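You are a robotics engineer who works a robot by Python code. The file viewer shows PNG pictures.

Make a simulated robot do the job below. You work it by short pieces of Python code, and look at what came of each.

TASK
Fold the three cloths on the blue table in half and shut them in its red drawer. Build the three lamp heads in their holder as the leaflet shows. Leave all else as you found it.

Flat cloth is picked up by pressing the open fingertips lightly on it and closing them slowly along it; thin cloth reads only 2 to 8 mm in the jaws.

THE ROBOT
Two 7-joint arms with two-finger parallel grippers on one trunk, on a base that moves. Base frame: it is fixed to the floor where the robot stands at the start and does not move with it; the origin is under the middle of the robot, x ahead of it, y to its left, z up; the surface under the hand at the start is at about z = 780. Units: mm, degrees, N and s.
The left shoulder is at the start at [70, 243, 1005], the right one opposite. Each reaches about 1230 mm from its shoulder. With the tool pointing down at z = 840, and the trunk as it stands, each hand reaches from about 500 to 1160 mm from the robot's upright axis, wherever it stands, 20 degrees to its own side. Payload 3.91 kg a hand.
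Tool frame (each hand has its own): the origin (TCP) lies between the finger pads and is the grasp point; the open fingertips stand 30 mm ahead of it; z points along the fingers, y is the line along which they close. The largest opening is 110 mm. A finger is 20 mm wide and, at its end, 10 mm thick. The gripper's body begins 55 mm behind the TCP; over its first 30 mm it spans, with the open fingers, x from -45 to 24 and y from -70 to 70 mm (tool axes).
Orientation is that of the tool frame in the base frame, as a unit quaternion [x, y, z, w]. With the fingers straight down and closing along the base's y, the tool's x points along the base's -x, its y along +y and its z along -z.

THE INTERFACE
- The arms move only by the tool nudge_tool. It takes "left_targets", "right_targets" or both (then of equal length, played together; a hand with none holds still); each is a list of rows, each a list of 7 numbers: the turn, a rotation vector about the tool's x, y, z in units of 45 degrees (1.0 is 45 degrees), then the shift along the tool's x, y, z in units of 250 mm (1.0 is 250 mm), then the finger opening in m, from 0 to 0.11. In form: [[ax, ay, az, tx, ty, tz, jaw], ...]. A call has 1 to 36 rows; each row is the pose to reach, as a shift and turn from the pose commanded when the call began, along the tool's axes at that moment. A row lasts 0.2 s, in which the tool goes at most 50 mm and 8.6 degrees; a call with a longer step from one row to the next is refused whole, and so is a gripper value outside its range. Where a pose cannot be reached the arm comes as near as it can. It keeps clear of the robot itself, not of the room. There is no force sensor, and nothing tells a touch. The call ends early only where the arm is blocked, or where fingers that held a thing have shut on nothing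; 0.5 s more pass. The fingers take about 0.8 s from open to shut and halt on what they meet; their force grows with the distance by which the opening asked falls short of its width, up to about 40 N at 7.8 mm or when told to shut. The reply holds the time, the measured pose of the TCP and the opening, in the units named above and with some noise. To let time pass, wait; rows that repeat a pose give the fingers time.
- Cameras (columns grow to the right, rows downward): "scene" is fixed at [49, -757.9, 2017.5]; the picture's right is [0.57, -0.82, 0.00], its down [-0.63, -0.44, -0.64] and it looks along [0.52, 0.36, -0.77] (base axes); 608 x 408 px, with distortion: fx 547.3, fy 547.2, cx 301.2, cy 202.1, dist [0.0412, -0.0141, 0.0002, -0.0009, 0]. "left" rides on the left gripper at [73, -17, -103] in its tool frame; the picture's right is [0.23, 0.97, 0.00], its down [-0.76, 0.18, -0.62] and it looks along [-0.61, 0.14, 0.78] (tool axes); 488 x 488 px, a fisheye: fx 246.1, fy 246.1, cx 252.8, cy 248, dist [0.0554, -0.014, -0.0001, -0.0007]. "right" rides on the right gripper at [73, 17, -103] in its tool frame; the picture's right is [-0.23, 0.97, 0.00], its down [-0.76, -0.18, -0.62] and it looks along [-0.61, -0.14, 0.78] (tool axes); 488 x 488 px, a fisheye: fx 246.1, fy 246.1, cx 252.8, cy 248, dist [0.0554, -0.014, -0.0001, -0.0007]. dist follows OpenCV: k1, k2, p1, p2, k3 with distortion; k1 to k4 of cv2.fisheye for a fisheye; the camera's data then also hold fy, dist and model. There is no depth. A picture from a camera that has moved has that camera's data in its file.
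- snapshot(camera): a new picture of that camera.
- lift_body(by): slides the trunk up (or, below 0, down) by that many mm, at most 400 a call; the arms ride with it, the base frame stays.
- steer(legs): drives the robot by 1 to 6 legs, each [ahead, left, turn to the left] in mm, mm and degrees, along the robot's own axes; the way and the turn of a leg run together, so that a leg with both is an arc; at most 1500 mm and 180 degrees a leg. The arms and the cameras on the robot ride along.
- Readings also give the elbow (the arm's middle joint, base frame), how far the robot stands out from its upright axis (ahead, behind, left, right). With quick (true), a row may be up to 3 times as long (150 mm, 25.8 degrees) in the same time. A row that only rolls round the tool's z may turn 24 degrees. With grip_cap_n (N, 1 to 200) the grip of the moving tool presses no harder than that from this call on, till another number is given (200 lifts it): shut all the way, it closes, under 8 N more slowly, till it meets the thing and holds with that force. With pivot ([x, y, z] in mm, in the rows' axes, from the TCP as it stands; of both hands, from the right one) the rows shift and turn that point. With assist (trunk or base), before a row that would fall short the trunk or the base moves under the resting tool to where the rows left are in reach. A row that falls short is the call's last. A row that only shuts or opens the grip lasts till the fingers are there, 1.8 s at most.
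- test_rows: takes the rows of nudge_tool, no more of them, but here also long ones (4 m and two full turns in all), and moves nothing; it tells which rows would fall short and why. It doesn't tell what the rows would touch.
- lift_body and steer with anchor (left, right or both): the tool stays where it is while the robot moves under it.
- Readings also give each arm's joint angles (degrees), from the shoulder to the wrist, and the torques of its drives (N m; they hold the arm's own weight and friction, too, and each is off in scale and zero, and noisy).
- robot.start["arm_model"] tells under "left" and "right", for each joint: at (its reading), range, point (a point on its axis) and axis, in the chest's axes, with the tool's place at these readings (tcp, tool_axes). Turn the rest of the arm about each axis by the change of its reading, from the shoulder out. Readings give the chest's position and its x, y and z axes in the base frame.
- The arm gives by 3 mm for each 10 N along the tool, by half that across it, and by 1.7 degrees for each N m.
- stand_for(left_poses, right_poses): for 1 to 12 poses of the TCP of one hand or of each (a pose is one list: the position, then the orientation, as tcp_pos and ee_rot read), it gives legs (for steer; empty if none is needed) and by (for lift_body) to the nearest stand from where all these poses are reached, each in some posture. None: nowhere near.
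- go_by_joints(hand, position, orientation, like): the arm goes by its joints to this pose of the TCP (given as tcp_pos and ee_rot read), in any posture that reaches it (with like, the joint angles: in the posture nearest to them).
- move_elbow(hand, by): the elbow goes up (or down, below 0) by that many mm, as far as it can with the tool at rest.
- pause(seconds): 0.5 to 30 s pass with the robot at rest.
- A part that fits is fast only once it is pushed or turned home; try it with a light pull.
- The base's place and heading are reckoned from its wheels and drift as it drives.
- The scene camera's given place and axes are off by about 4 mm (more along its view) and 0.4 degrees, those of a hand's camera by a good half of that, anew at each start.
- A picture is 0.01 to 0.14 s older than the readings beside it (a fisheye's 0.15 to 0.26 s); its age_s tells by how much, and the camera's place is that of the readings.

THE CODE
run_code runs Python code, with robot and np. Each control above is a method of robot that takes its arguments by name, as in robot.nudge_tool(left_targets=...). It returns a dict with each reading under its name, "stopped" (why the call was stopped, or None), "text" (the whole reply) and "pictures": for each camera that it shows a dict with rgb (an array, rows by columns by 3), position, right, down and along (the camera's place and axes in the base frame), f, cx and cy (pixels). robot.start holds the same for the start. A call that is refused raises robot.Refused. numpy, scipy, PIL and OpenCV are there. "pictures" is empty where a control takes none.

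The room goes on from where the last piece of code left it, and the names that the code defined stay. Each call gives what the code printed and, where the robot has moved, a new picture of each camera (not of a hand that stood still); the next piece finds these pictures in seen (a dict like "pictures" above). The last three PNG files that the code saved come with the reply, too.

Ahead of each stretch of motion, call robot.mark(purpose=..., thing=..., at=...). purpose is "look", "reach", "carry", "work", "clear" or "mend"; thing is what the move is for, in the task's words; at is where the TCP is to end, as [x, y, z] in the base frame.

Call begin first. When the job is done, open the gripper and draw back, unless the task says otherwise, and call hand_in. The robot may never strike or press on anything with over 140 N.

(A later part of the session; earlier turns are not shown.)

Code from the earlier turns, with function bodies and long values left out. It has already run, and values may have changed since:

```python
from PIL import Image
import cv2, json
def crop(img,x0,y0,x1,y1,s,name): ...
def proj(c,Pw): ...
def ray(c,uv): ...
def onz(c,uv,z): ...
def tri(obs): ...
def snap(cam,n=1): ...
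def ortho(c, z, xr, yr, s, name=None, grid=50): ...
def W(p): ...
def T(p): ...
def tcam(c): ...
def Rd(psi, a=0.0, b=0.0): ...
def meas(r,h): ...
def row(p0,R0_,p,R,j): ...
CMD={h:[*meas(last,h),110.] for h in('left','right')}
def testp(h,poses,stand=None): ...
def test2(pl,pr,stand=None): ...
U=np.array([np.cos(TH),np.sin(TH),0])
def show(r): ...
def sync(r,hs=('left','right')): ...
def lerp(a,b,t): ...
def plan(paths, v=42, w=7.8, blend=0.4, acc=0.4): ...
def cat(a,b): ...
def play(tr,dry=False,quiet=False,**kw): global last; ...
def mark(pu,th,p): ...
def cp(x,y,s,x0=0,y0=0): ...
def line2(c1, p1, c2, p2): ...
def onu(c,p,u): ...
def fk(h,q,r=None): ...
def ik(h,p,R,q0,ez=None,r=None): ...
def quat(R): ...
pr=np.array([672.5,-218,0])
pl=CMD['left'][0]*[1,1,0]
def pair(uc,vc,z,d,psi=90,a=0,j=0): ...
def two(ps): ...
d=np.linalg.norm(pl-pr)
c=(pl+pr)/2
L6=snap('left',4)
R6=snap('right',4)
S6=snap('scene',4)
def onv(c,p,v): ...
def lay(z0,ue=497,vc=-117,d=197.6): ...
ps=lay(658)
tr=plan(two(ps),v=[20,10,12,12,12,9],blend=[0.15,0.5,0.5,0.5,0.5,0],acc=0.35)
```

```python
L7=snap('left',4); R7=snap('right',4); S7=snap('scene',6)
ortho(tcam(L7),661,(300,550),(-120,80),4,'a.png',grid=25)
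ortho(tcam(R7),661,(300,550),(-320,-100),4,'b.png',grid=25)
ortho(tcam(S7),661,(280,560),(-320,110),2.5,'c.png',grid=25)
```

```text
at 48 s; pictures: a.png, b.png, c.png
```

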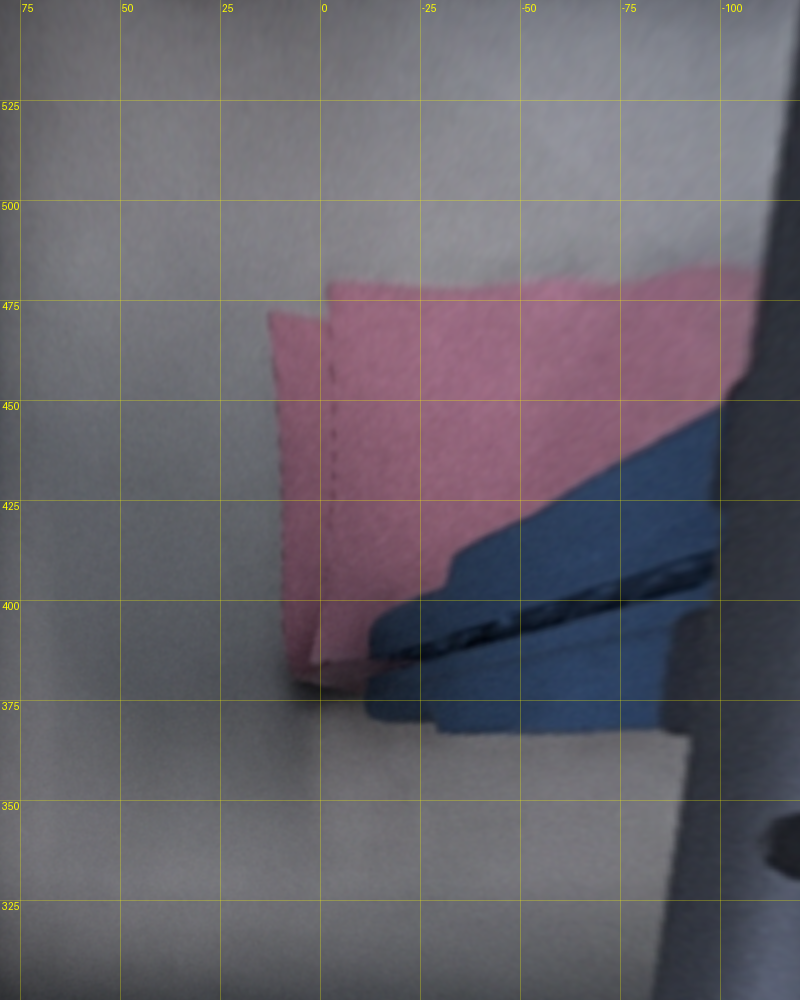

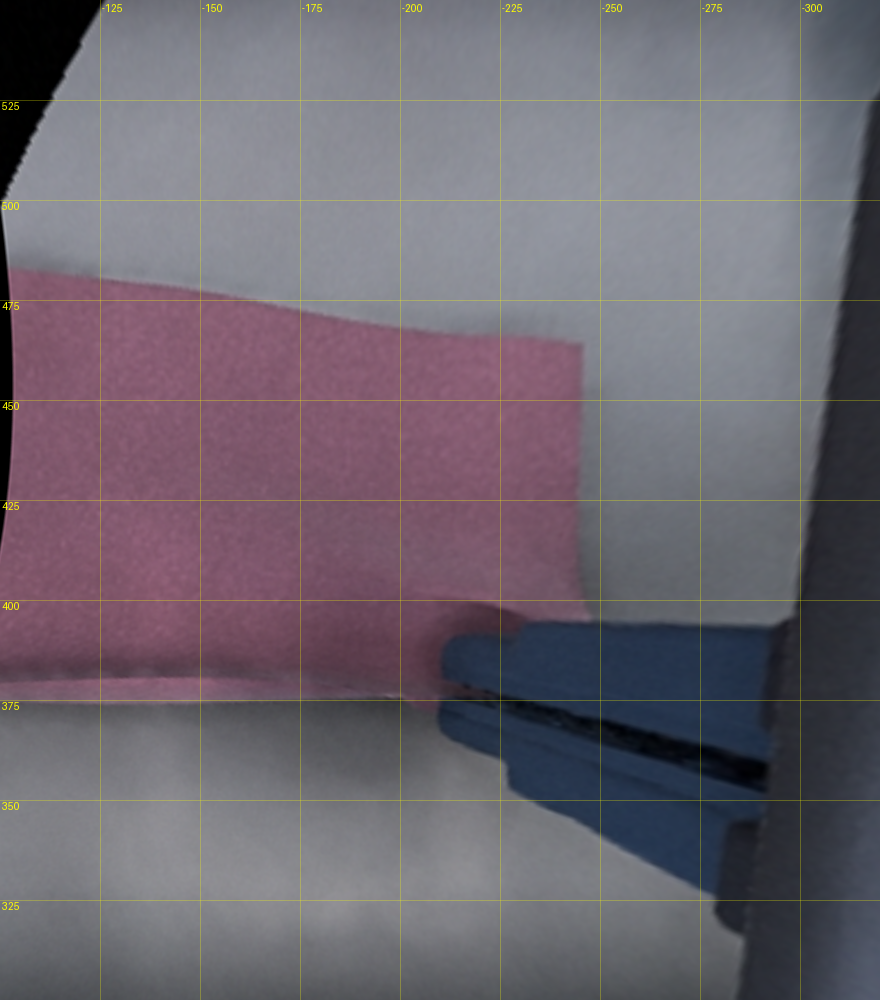

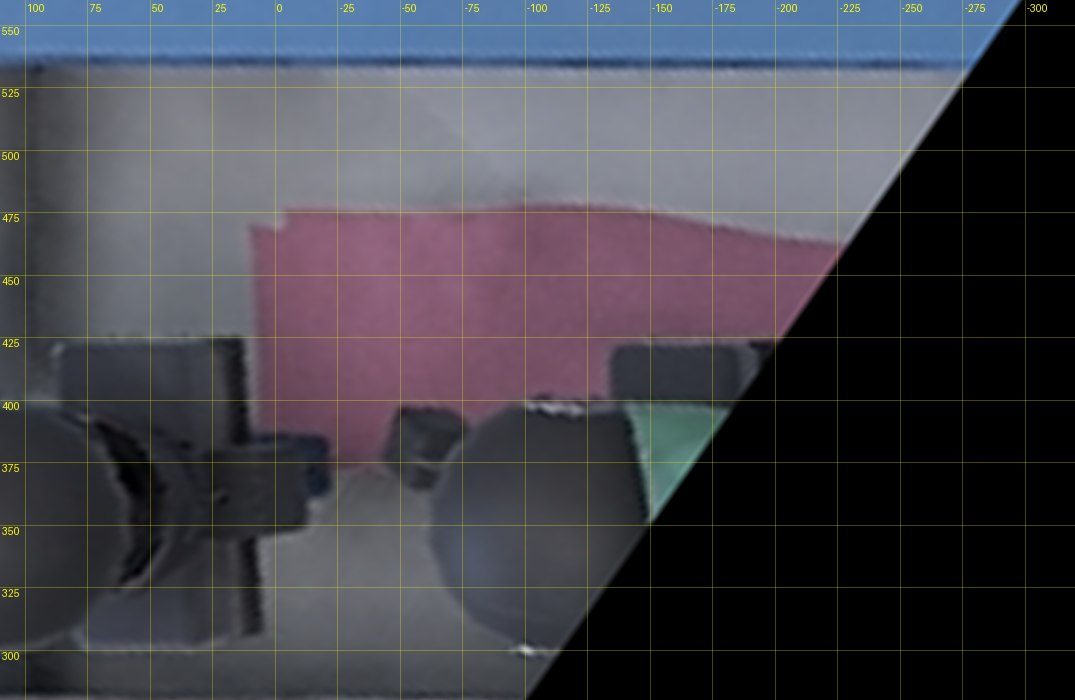

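```python
c=(CMD['left'][0]+CMD['right'][0])/2
mark('clear','pink cloth',(385,-18,860))
tr=two([pair(c[0],c[1],c[2],d,90,8,j) for j in(20,40,54,54)])
r=play(tr,quiet=True)
r=play(plan(two([pair(c[0],c[1],c[2]+50,d,90,5,54),pair(400,-130,860,d,90,0,54)]),v=[16,35],blend=0.3))
L8=snap('left',4); R8=snap('right',4); S8=snap('scene',6)
ortho(tcam(L8),661,(280,560),(-320,110),2.5,'a.png',grid=25)
ortho(tcam(R8),661,(280,560),(-320,110),2.5,'b.png',grid=25)
ortho(tcam(S8),661,(280,560),(-320,110),2.5,'c.png',grid=25)
```

```text
rows 9
stopped: None clock 52.3 base [-212.3, -9.5, -19.8] chest z 1084.1
left [400.2 -31.2 859.6] err [ 0.2  0.  -0.4] rot 0.22 jaw 54.0 q [89.9, 37.5, -93.5, 124.3, 87.3, -87.1, -3.2] elb [ 323.  465. 1082.] tq [44.24, -0.32, 16.89, 1.85, 0.05, -0.29, 0.3]
right [ 399.7 -229.1  860.6] err [-0.3 -0.3  0.6] rot 0.19 jaw 54.0 q [86.0, 49.9, -89.0, 128.1, -93.8, 90.0, -11.5] elb [ 254. -710. 1059.] tq [39.86, 1.63, 18.57, 3.19, -0.05, -0.13, -0.21]
at 52 s; pictures: scene, right, left, a.png, b.png, c.png
```

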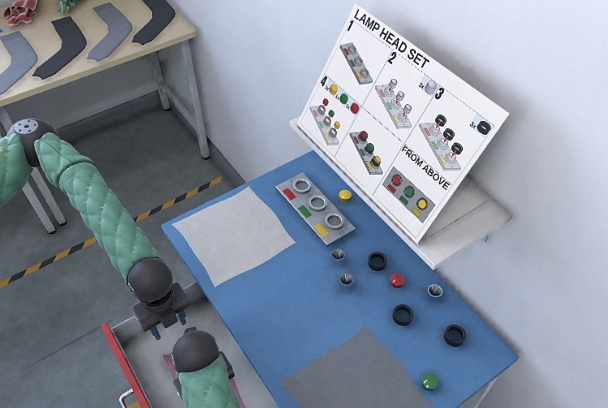

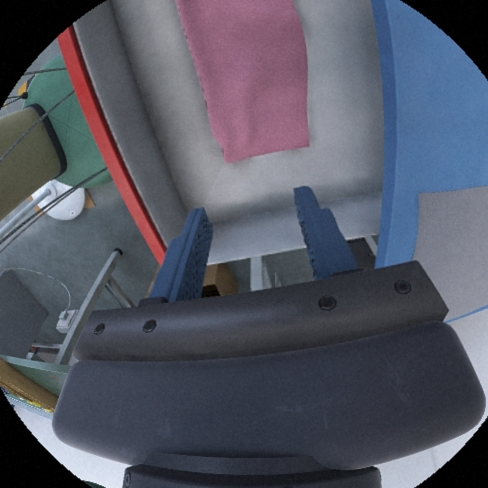

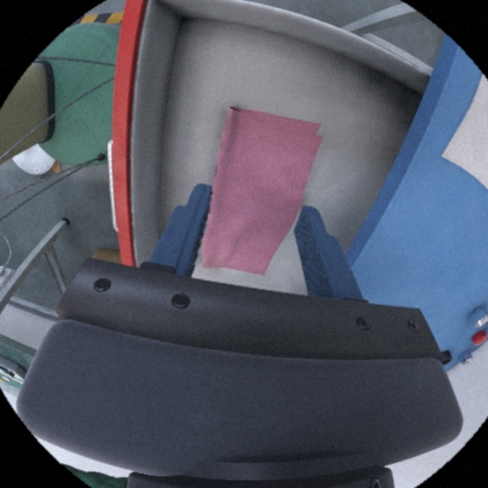

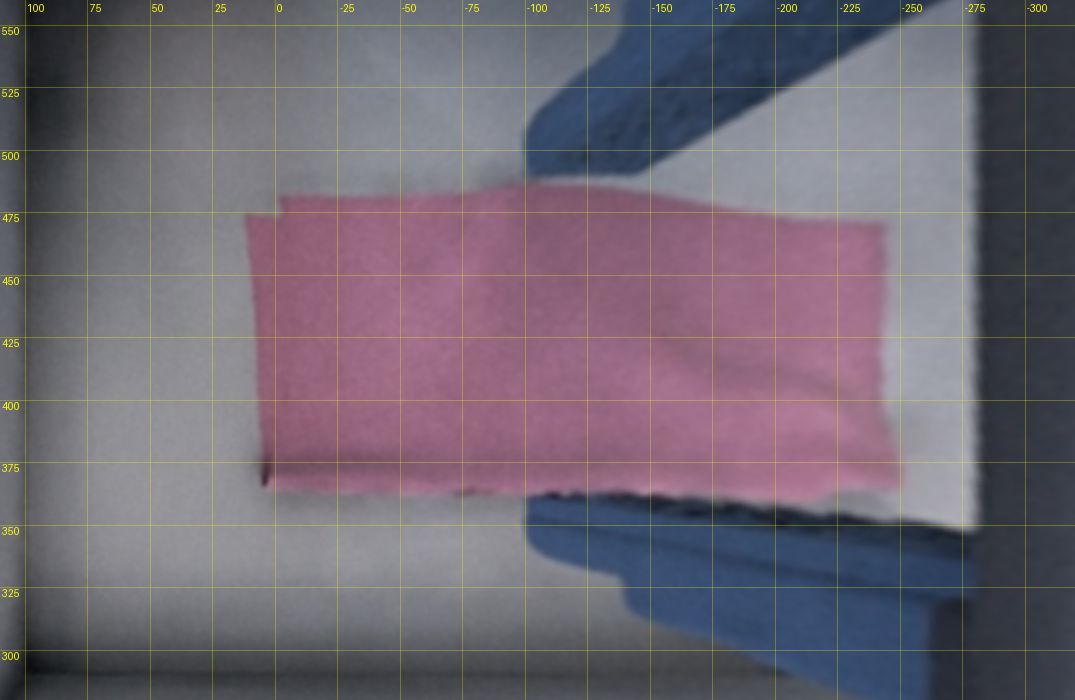

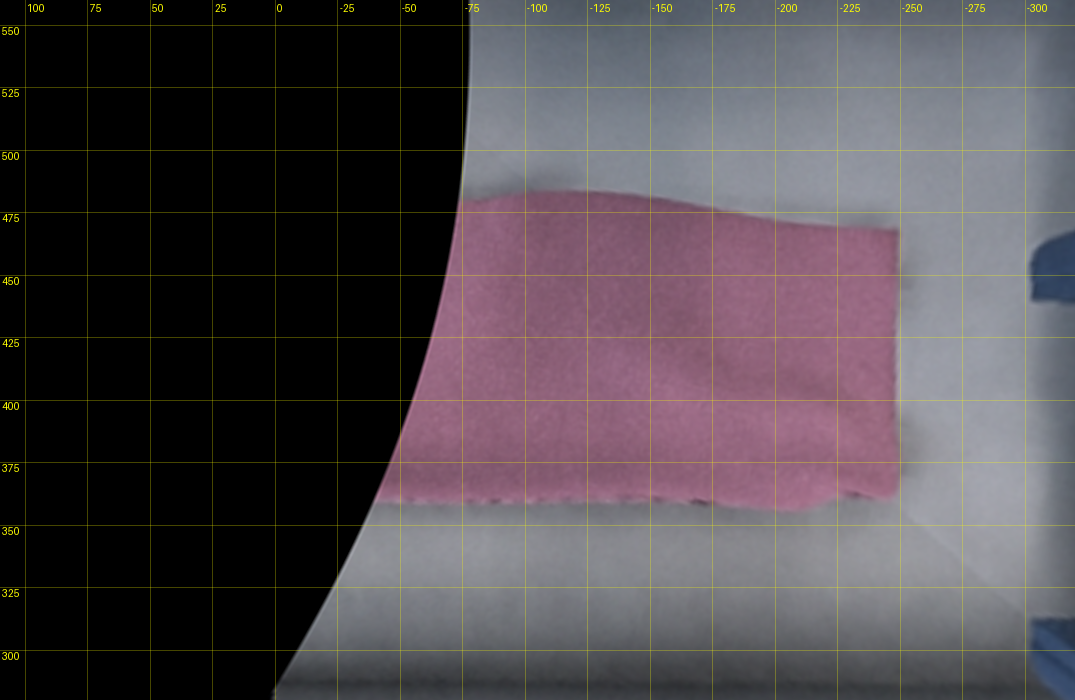

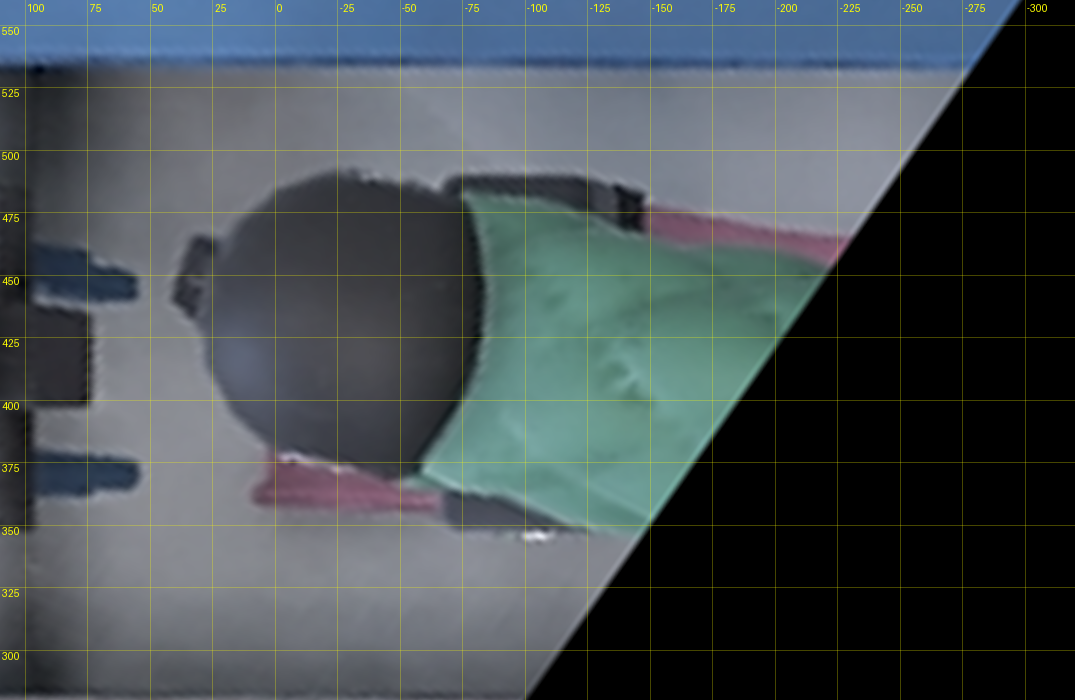

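```python
L8=snap('left',16); R8=snap('right',16)
def enh(img,x0,y0,x1,y1,s,name,lo=1,hi=99):
    a=img[y0:y1,x0:x1].astype(float); l,h=np.percentile(a,[lo,hi]); a=np.clip((a-l)/(h-l),0,1)*255
    Image.fromarray(a.astype(np.uint8)).resize(((x1-x0)*s,(y1-y0)*s),Image.BICUBIC).save(name)
enh(R8['rgb'],170,0,330,180,6,'a.png')
enh(L8['rgb'],190,95,340,285,6,'b.png')
enh(R7['rgb'],180,60,400,260,5,'c.png')
```

```text
at 52 s; pictures: a.png, b.png, c.png
```

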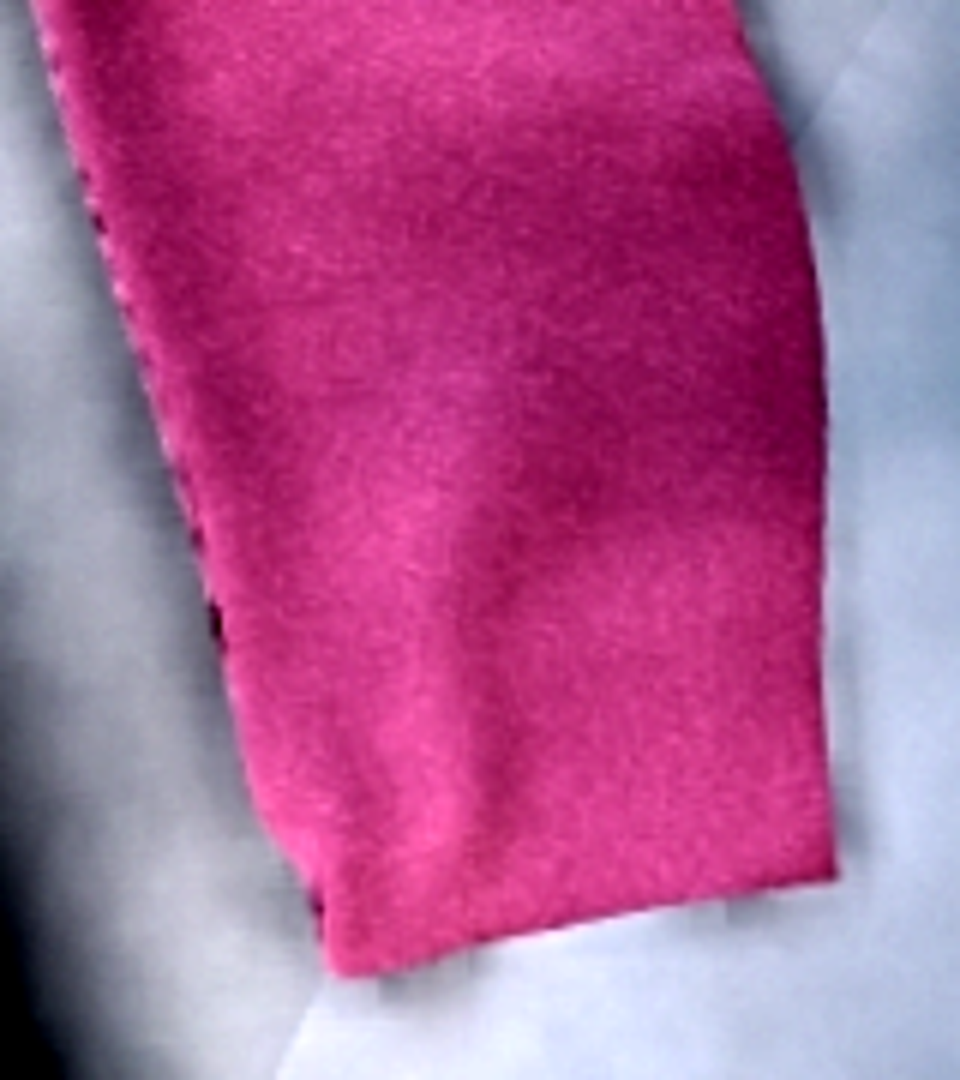

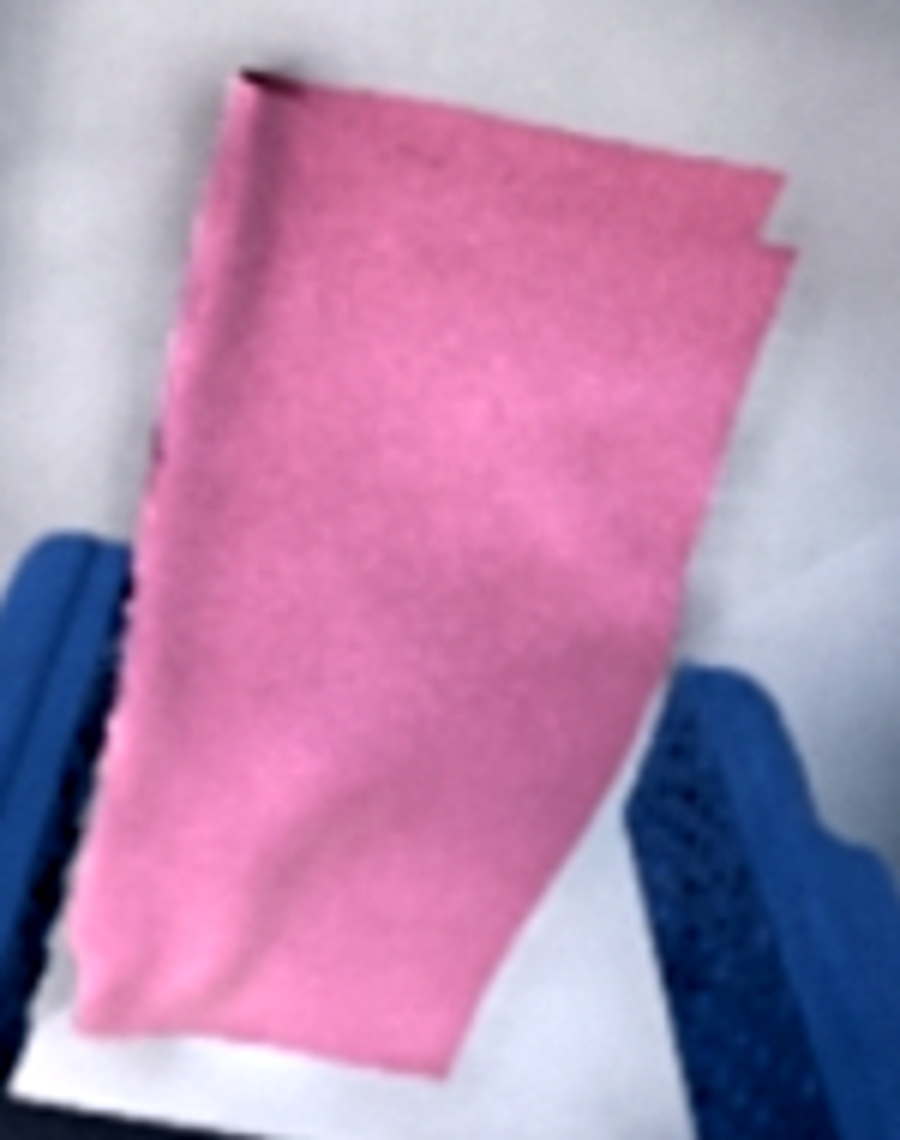

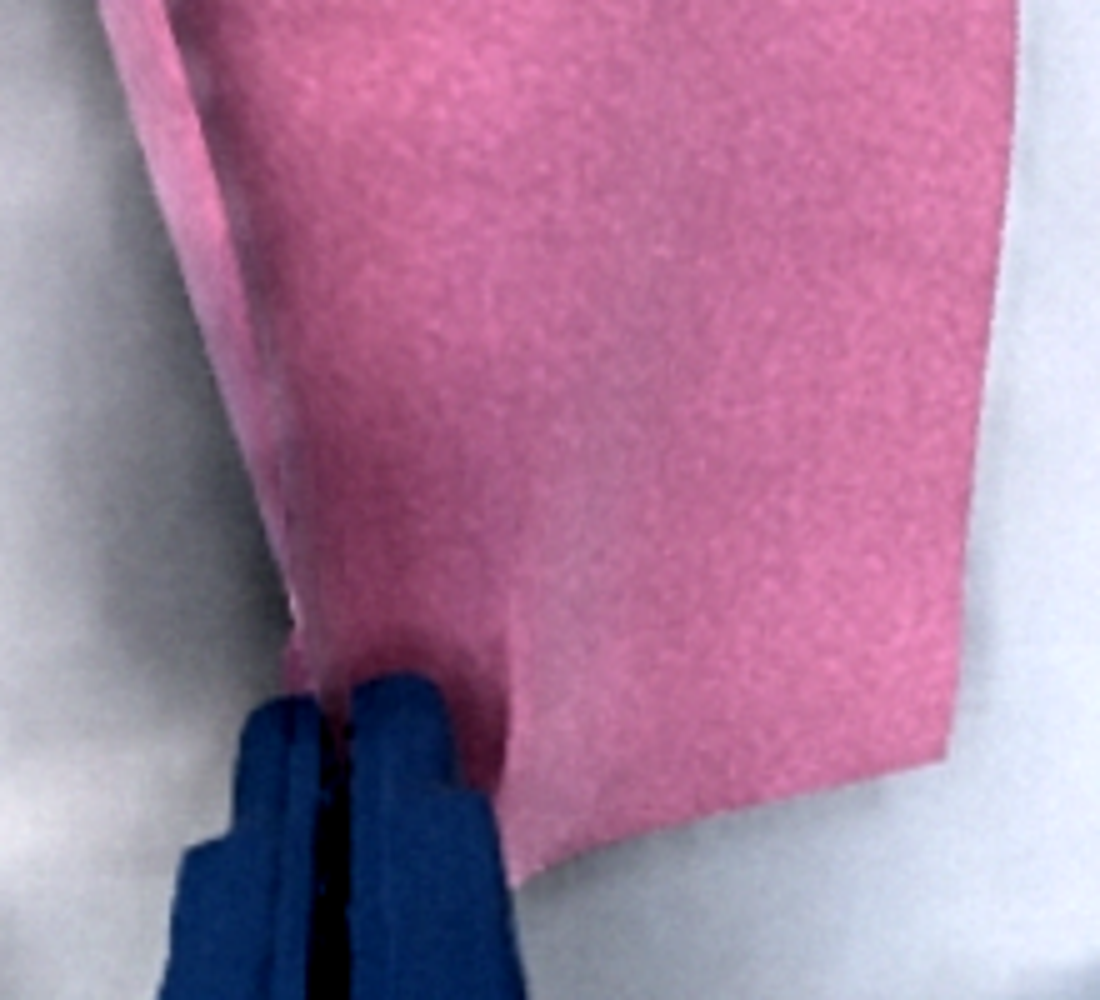

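```python
from scipy.ndimage import gaussian_filter as gf
import matplotlib
def sweep(c1,c2,zs,xr,yr,s=1,sig=7):
    sc=[]
    for z in zs:
        a=ortho(tcam(c1),z,xr,yr,s).astype(float).mean(2); b=ortho(tcam(c2),z,xr,yr,s).astype(float).mean(2)
        a=gf(a,0.8)-gf(a,3); b=gf(b,0.8)-gf(b,3); a=np.clip(a,-2,2); b=np.clip(b,-2,2)
        sc.append(gf(a*b,sig)/np.sqrt(gf(a*a,sig)*gf(b*b,sig)+1e-6))
    sc=np.array(sc); return zs[sc.argmax(0)],sc.max(0)
best=None
for du in(-3,-2,-1,0,1):
    c=dict(L8); c['position']=L8['position']+U*du
    H,Q=sweep(c,R8,np.arange(650,685,0.5),(360,490),(-250,-70)); print(du,Q.mean())
    if best is None or Q.mean()>best[0]: best=(Q.mean(),H,Q)
_,H,Q=best
print(np.round(H[5::10,5::10]).astype(int)); print(np.round(Q[5::10,5::10]*10).astype(int))
```

```text
Traceback (most recent call last):
  File "code32", line 3, in <module>
    import matplotlib
ModuleNotFoundError: No module named 'matplotlib'
at 52 s; pictures: none, as the robot has not moved
```

```python
def sweep(c1,c2,zs,xr,yr,s=1,sig=7):
    sc=[]
    for z in zs:
        a=ortho(tcam(c1),z,xr,yr,s).astype(float).mean(2); b=ortho(tcam(c2),z,xr,yr,s).astype(float).mean(2)
        a=gf(a,0.8)-gf(a,3); b=gf(b,0.8)-gf(b,3); a=np.clip(a,-1.5,1.5); b=np.clip(b,-1.5,1.5)
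        sc.append(gf(a*b,sig)/np.sqrt(gf(a*a,sig)*gf(b*b,sig)+1e-6))
    sc=np.array(sc); return zs[sc.argmax(0)],sc.max(0)
best=None
for du in(-4,-3,-2,-1,0,1):
    c=dict(L8); c['position']=L8['position']+U*du
    H,Q=sweep(c,R8,np.arange(650,685,0.5),(360,490),(-250,-70)); print(du,Q.mean())
    if best is None or Q.mean()>best[0]: best=(Q.mean(),H,Q)
_,H,Q=best
print(np.round(H[5::10,5::10]).astype(int)); print(np.round(Q[5::10,5::10]*10).astype(int))
```

```text
-4 0.5389751610274772
-3 0.5590513026372432
-2 0.4669105042306377
-1 0.35821366559102014
0 0.32850601561841547
1 0.3085247881103562
[[659 656 656 650 650 650 650 650 654 654 654 654 655 667 676 682 674 674]
 [653 656 656 654 652 652 652 654 654 654 654 654 654 656 654 654 680 675]
 [654 656 656 654 653 653 654 654 653 653 653 653 653 654 654 654 653 651]
 [654 656 654 653 654 654 654 653 653 653 654 654 654 653 654 654 653 651]
 [654 654 654 653 654 654 654 653 653 654 652 654 653 653 654 654 652 652]
 [654 653 652 652 653 653 654 655 654 654 654 652 652 653 656 655 652 651]
 [654 653 652 652 652 653 655 656 655 655 654 654 653 654 655 654 652 650]
 [654 652 652 652 652 654 655 656 658 658 655 654 654 654 654 654 652 650]
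 [654 652 652 652 653 654 655 657 659 660 662 667 662 658 658 656 652 650]
 [654 653 652 654 654 656 656 657 658 660 662 662 662 662 660 658 656 679]
 [654 654 654 654 656 656 657 657 658 660 660 661 662 662 662 662 660 679]
 [684 655 656 656 682 658 660 662 656 662 662 662 665 667 666 664 661 684]
 [684 672 662 681 681 679 678 656 656 662 662 665 666 666 666 661 660 662]]
[[3 7 6 3 4 7 7 7 8 8 7 5 5 5 6 4 3 5]
 [3 5 6 4 5 6 7 7 8 8 8 8 8 7 6 5 2 3]
 [5 5 5 6 5 5 5 5 6 6 6 7 7 7 7 6 5 6]
 [6 5 5 6 6 6 5 6 6 6 5 5 5 4 4 5 6 7]
 [6 6 6 6 6 6 6 6 5 5 5 5 4 4 4 4 4 5]
 [6 7 7 7 7 7 6 5 5 4 6 5 5 4 4 4 3 4]
 [7 7 7 7 7 6 6 5 4 4 5 5 4 4 5 5 3 5]
 [7 7 7 6 6 5 6 5 4 4 5 5 5 6 6 5 3 5]
 [7 7 7 6 5 6 6 5 5 5 5 5 6 7 7 6 4 4]
 [7 7 6 6 6 6 6 4 5 5 5 5 7 8 8 7 3 4]
 [7 7 6 5 5 6 6 4 4 4 4 5 6 7 7 7 4 5]
 [5 5 5 6 6 6 6 6 5 5 5 5 5 6 6 7 6 3]
 [7 5 6 8 7 8 6 6 7 6 7 7 5 5 6 6 6 6]]
at 52 s; pictures: none, as the robot has not moved
```

```python
def snapf(cam,n):
    cs=[robot.snapshot(camera=cam)['pictures'][cam] for i in range(n)]
    c=dict(cs[-1]); c['rgb']=np.mean([x['rgb'].astype(np.float32) for x in cs],0)
    for k in ['position','right','down','along']: c[k]=np.mean([x[k] for x in cs],0)
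    return c
L8f=snapf('left',40); R8f=snapf('right',30)
def hmap(c1,c2,zs,xr,yr,dus,sig=4):
    B=[];sc=[]
    for z in zs:
        a=ortho(tcam(c1),z,xr,yr,2).astype(float).mean(2); b=ortho(tcam(c2),z,xr,yr,2).astype(float).mean(2)
        a=np.clip(gf(a,1.2)-gf(a,5),-1.2,1.2); b=np.clip(gf(b,1.2)-gf(b,5),-1.2,1.2)
        sc.append([gf(np.roll(a,k,0)*b,sig*2)/np.sqrt(gf(np.roll(a,k,0)**2,sig*2)*gf(b*b,sig*2)+1e-6) for k in dus])
    sc=np.array(sc); g=np.array([gf(sc[:,k].max(0),30) for k in range(len(dus))]).argmax(0)
    s2=np.take_along_axis(sc,g[None,None],1)[:,0]
    return zs[s2.argmax(0)],s2.max(0),g
H,Q,g=hmap(L8f,R8f,np.arange(648,672,0.25),(350,495),(-260,-40),[4,5,6,7,8,9])
im=cv2.applyColorMap(np.clip((H-650)/14*255,0,255).astype(np.uint8),cv2.COLORMAP_TURBO)[...,::-1].copy(); im[Q<0.4]=0
Image.fromarray(im).resize((im.shape[1]*2,im.shape[0]*2),0).save('a.png')
```

```text
at 52 s; pictures: a.png
```

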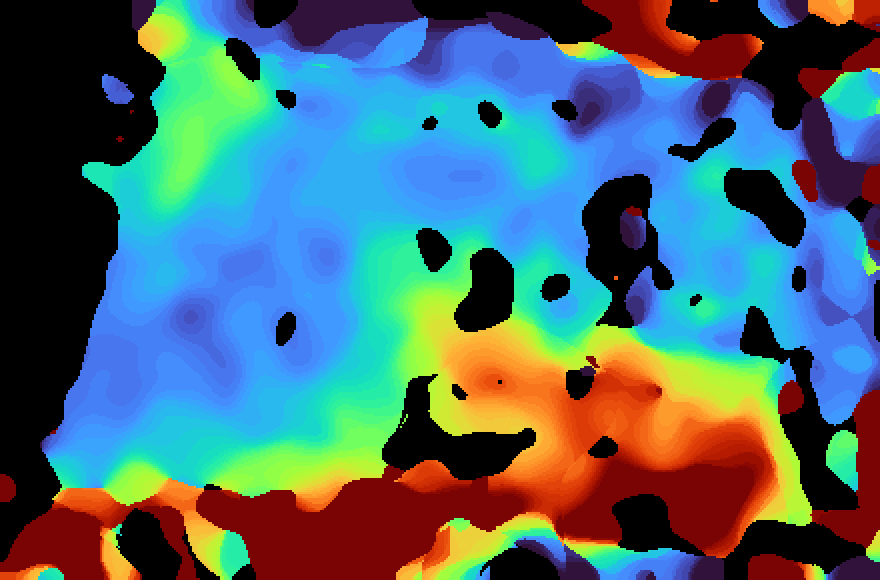

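```python
def shade(c,z,xr,yr,name):
    a=ortho(tcam(c),z,xr,yr,4).astype(float); m=(a[...,0]-a[...,1]>25).astype(float); m=cv2.erode(m,np.ones((9,9)))
    g=gf(a.mean(2)*m,7)/(gf(m,7)+1e-6); l,h=np.percentile(g[m>0],[2,98])
    o=np.clip((g-l)/(h-l),0,1)*255*m; Image.fromarray(o.astype(np.uint8)).save(name); print(l,h)
shade(R8f,654,(345,495),(-260,20),'a.png'); shade(L8f,654,(345,495),(-260,20),'b.png'); shade(R7,654,(345,495),(-260,20),'c.png')
```

```text
105.43876605825115 136.0245063774629
106.39545967257966 141.8742212714987
80.53564185892694 117.01678955961397
at 52 s; pictures: a.png, b.png, c.png
```

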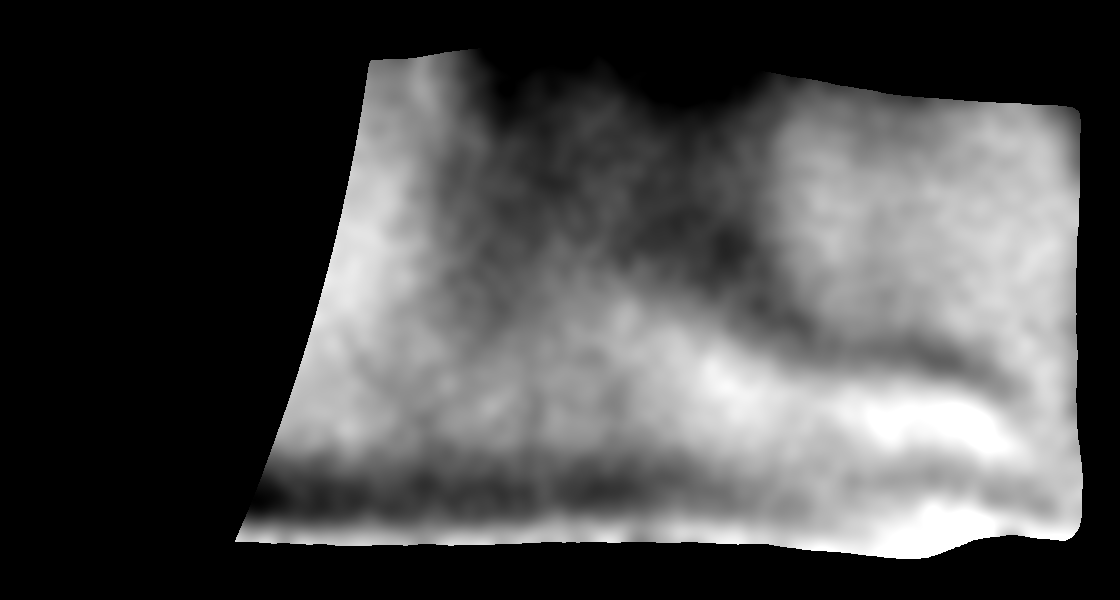

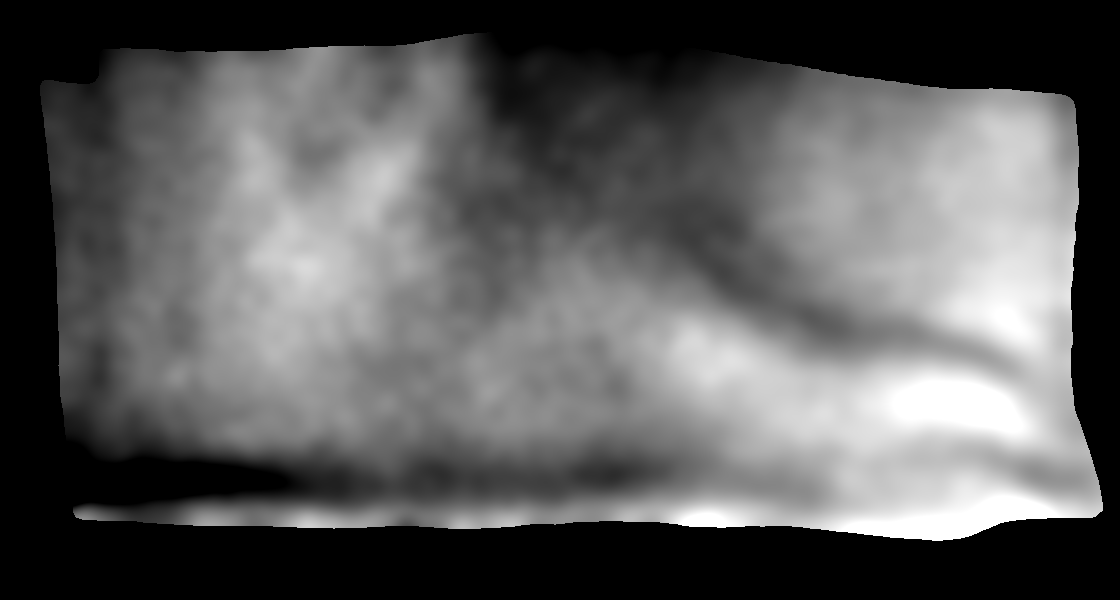

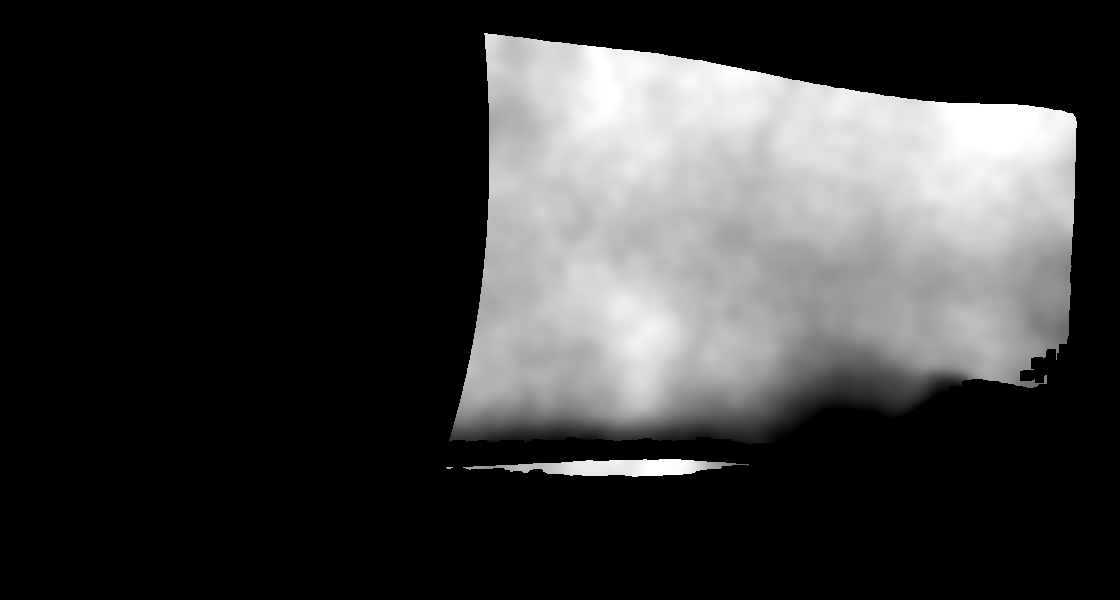

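```python
mark('reach','grey cloth',(675,-297,865))
tr=plan(two([pair(600,-350,905,197,90,0,48),pair(674.5,-396,865,197,89.7,0,44)]),v=44,blend=0.5)
play(tr,dry=True); r=play(tr)
L9=snap('left',4); R9=snap('right',4)
ortho(tcam(L9),781,(520,850),(-400,-150),3,'a.png',grid=25)
ortho(tcam(R9),781,(520,850),(-580,-330),3,'b.png',grid=25)
```

```text
rows 12 every row is in reach
rows 12
stopped: None clock 55.1 base [-212.3, -9.5, -19.8] chest z 1083.8
left [ 675.1 -297.6  864.5] err [ 0.1 -0.1 -0.5] rot 0.48 jaw 44.8 q [89.6, 1.4, -91.6, 66.3, 89.8, -87.8, -25.4] elb [ 414.  142. 1080.] tq [58.82, -0.93, 17.0, 0.86, 0.0, -0.18, 0.29]
right [ 673.5 -494.6  865. ] err [-0.5 -0.1  0. ] rot 0.17 jaw 44.8 q [87.7, 54.0, -88.5, 87.4, -91.8, 89.3, -55.9] elb [ 226. -736. 1072.] tq [47.07, 3.82, 22.19, 0.16, 0.13, -0.24, -0.27]
at 55 s; pictures: scene, right, left, a.png, b.png
```

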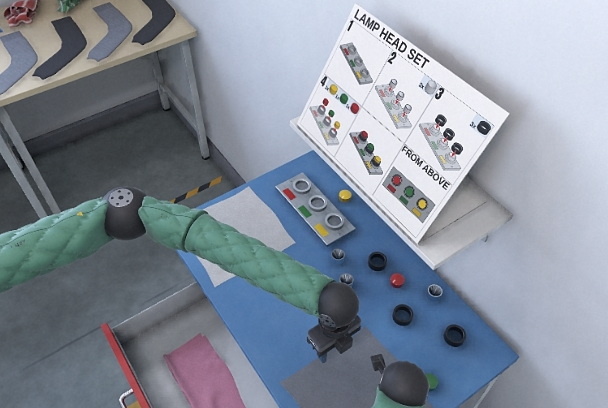

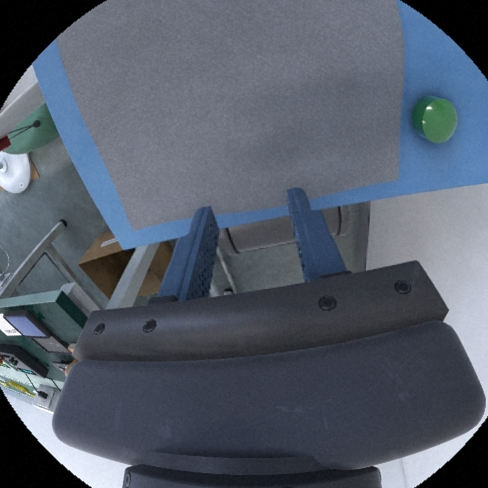

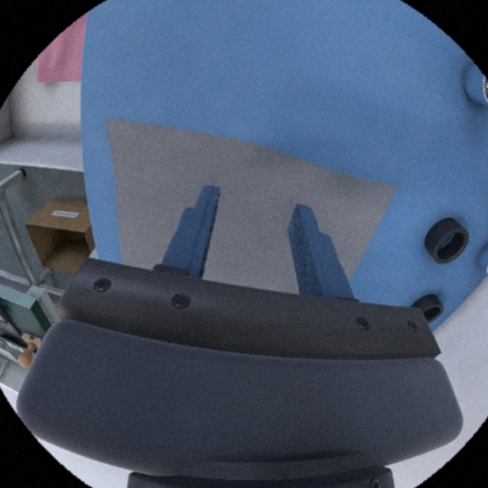

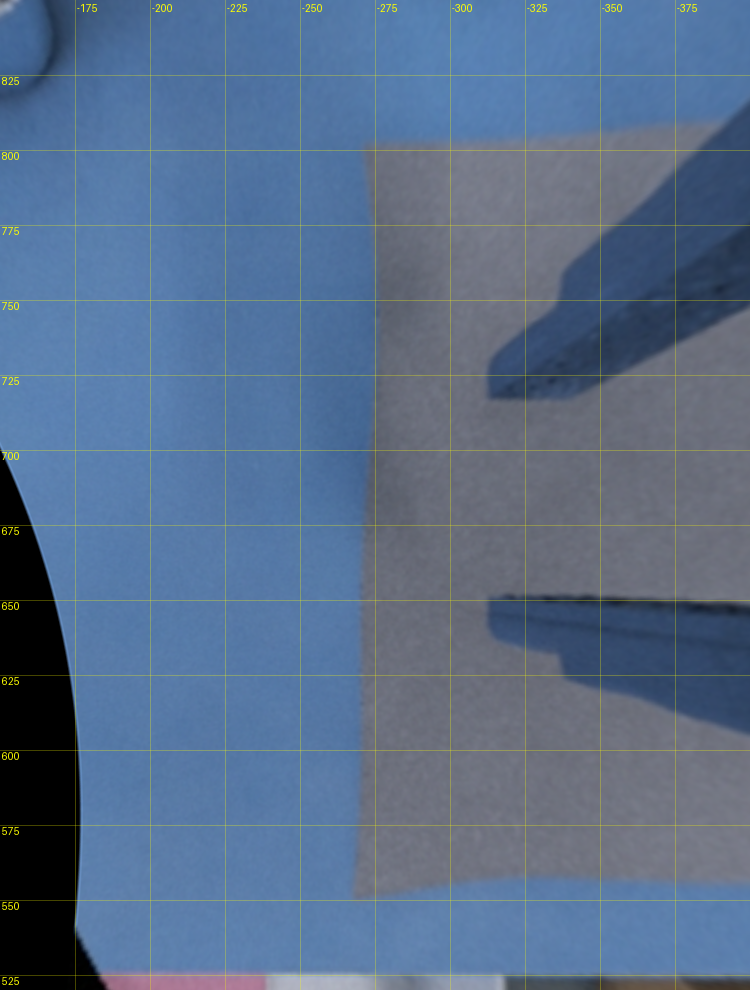

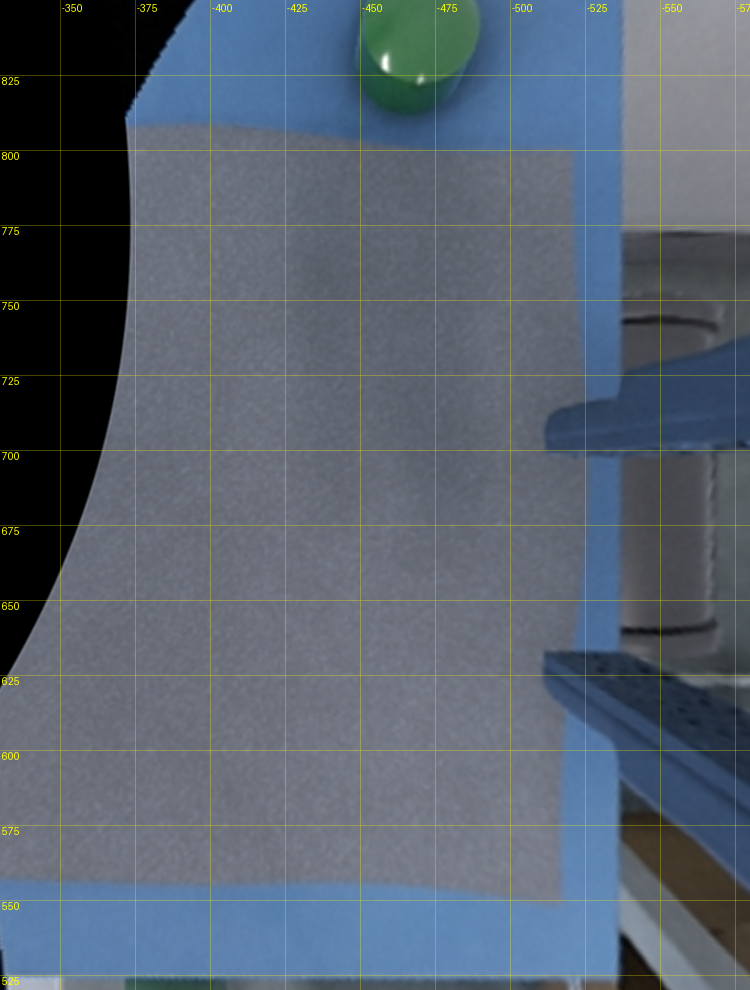

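```python
d=200.; gc=(677,-398); gpsi=89.4
mark('reach','grey cloth',(678,-298,809))
r=play(plan(two([pair(*gc,820,d,gpsi,0,44),pair(*gc,808.8,d,gpsi,0,44)]),v=[30,7],blend=0.3))
mark('work','grey cloth',(678,-298,809))
r=play(two([pair(*gc,808.8,d,gpsi,0,j) for j in(39,34,29,24,19,14,0,0)]))
L10=snap('left',4); R10=snap('right',4)
ortho(tcam(L10),781,(520,850),(-400,-150),3,'a.png',grid=25)
ortho(tcam(R10),781,(520,850),(-580,-330),3,'b.png',grid=25)
```

```text
rows 6
stopped: None clock 56.9 base [-212.3, -9.5, -19.8] chest z 1084.3
left [ 678.5 -298.1  810.9] err [ 0.4 -0.1  2.1] rot 0.21 jaw 43.3 q [86.7, 0.6, -93.5, 64.4, 88.1, -85.0, -26.8] elb [ 413.  134. 1052.] tq [53.93, -2.34, 14.02, 0.92, 0.11, -0.18, 0.26]
right [ 675.8 -498.2  811.3] err [-0.2 -0.2  2.5] rot 0.18 jaw 42.6 q [84.2, 53.6, -89.2, 86.0, -93.7, 85.6, -56.7] elb [ 228. -733. 1050.] tq [43.07, 4.26, 16.52, 1.95, 0.02, -0.12, -0.11]
rows 8
stopped: None clock 60.5 base [-212.3, -9.6, -19.8] chest z 1084.2
left [ 677.9 -298.3  810.9] err [-0.1 -0.3  2.1] rot 0.24 jaw 1.9 q [86.7, 0.6, -93.5, 64.4, 87.9, -85.1, -26.8] elb [ 413.  134. 1052.] tq [53.53, -0.9, 13.64, 1.12, 0.01, -0.2, 0.25]
right [ 675.9 -497.9  811.2] err [-0.1  0.1  2.4] rot 0.24 jaw 1.9 q [84.2, 53.5, -89.3, 86.0, -93.8, 85.7, -56.5] elb [ 229. -733. 1050.] tq [43.03, 4.15, 15.97, 1.85, 0.0, -0.56, -0.19]
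at 61 s; pictures: scene, right, left, a.png, b.png
```

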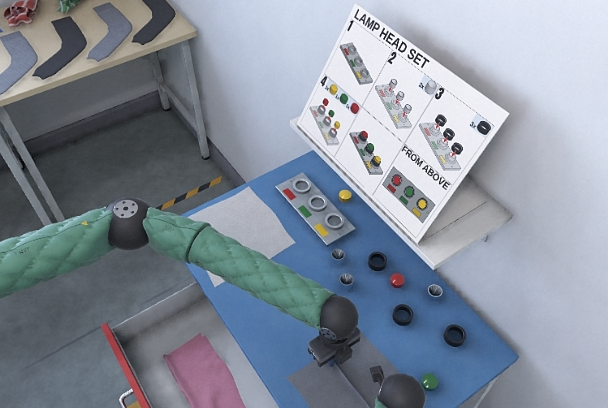

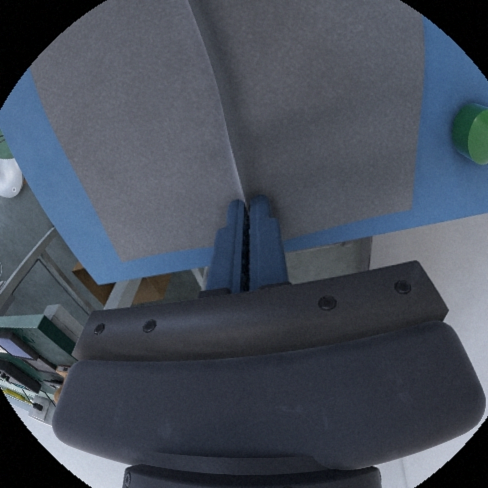

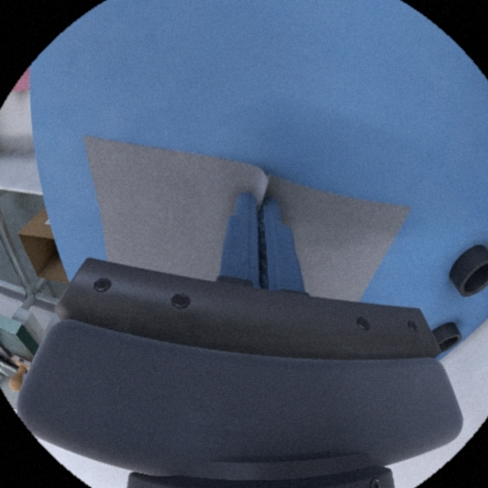

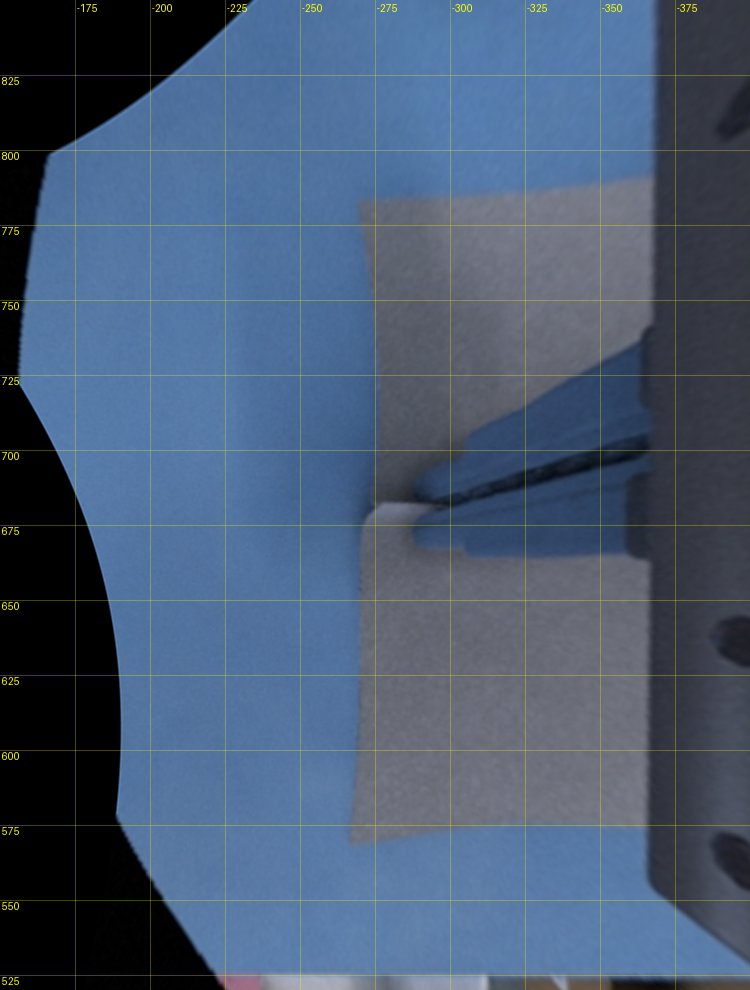

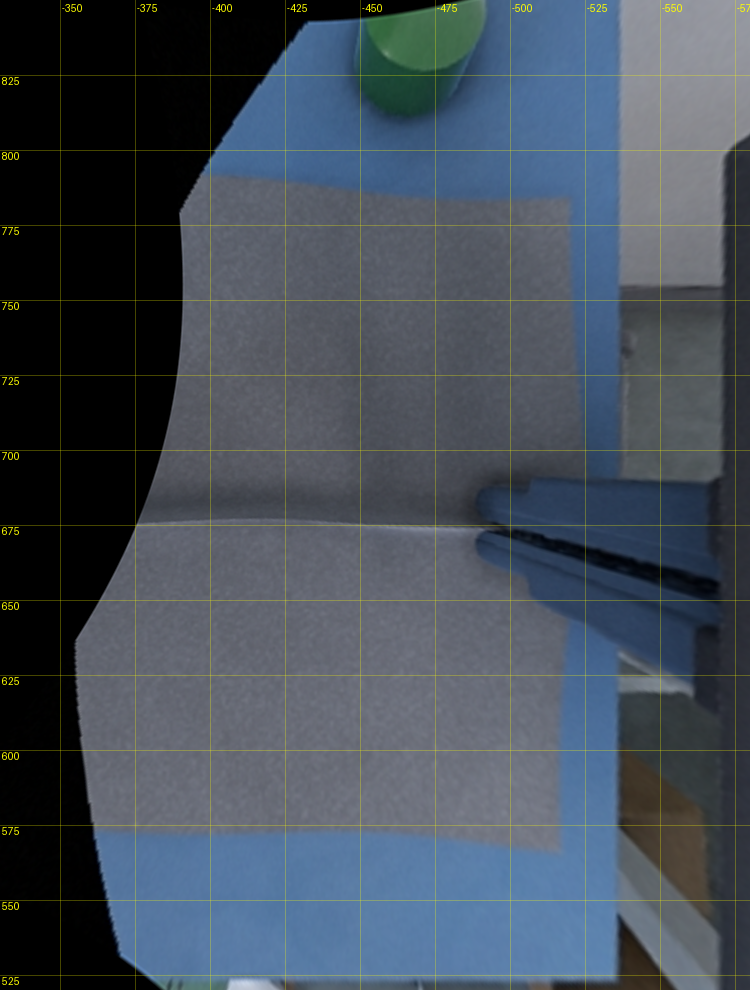

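```python
mark('carry','grey cloth',(490,-17,830))
tr=plan(two([pair(*gc,945,d,gpsi),pair(488,-117,945,d),pair(488,-117,830,d)]),v=[22,32,24],blend=[0.25,0.3,0],acc=0.3)
play(tr,dry=True); r=play(tr)
L11=snap('left',4); R11=snap('right',4)
crop(L11['rgb'],180,90,330,290,4,'a.png'); crop(R11['rgb'],160,0,320,240,4,'b.png')
```

```text
rows 24 every row is in reach
rows 24
stopped: None clock 65.6 base [-212.3, -9.5, -19.8] chest z 1081.7
left [487.5 -16.5 829. ] err [-0.5  0.5 -1. ] rot 0.34 jaw 1.9 q [87.6, 37.0, -93.4, 113.7, 85.8, -85.9, -13.5] elb [ 325.  461. 1061.] tq [47.77, 0.57, 18.12, 1.78, -0.04, -0.28, 0.3]
right [ 488.1 -216.6  829.7] err [ 0.1  0.4 -0.3] rot 0.43 jaw 1.9 q [86.0, 45.1, -91.5, 116.0, -94.6, 87.3, -18.5] elb [ 285. -677. 1053.] tq [45.75, 2.16, 19.56, 2.18, 0.17, -0.27, -0.2]
at 66 s; pictures: scene, right, left, a.png, b.png
```

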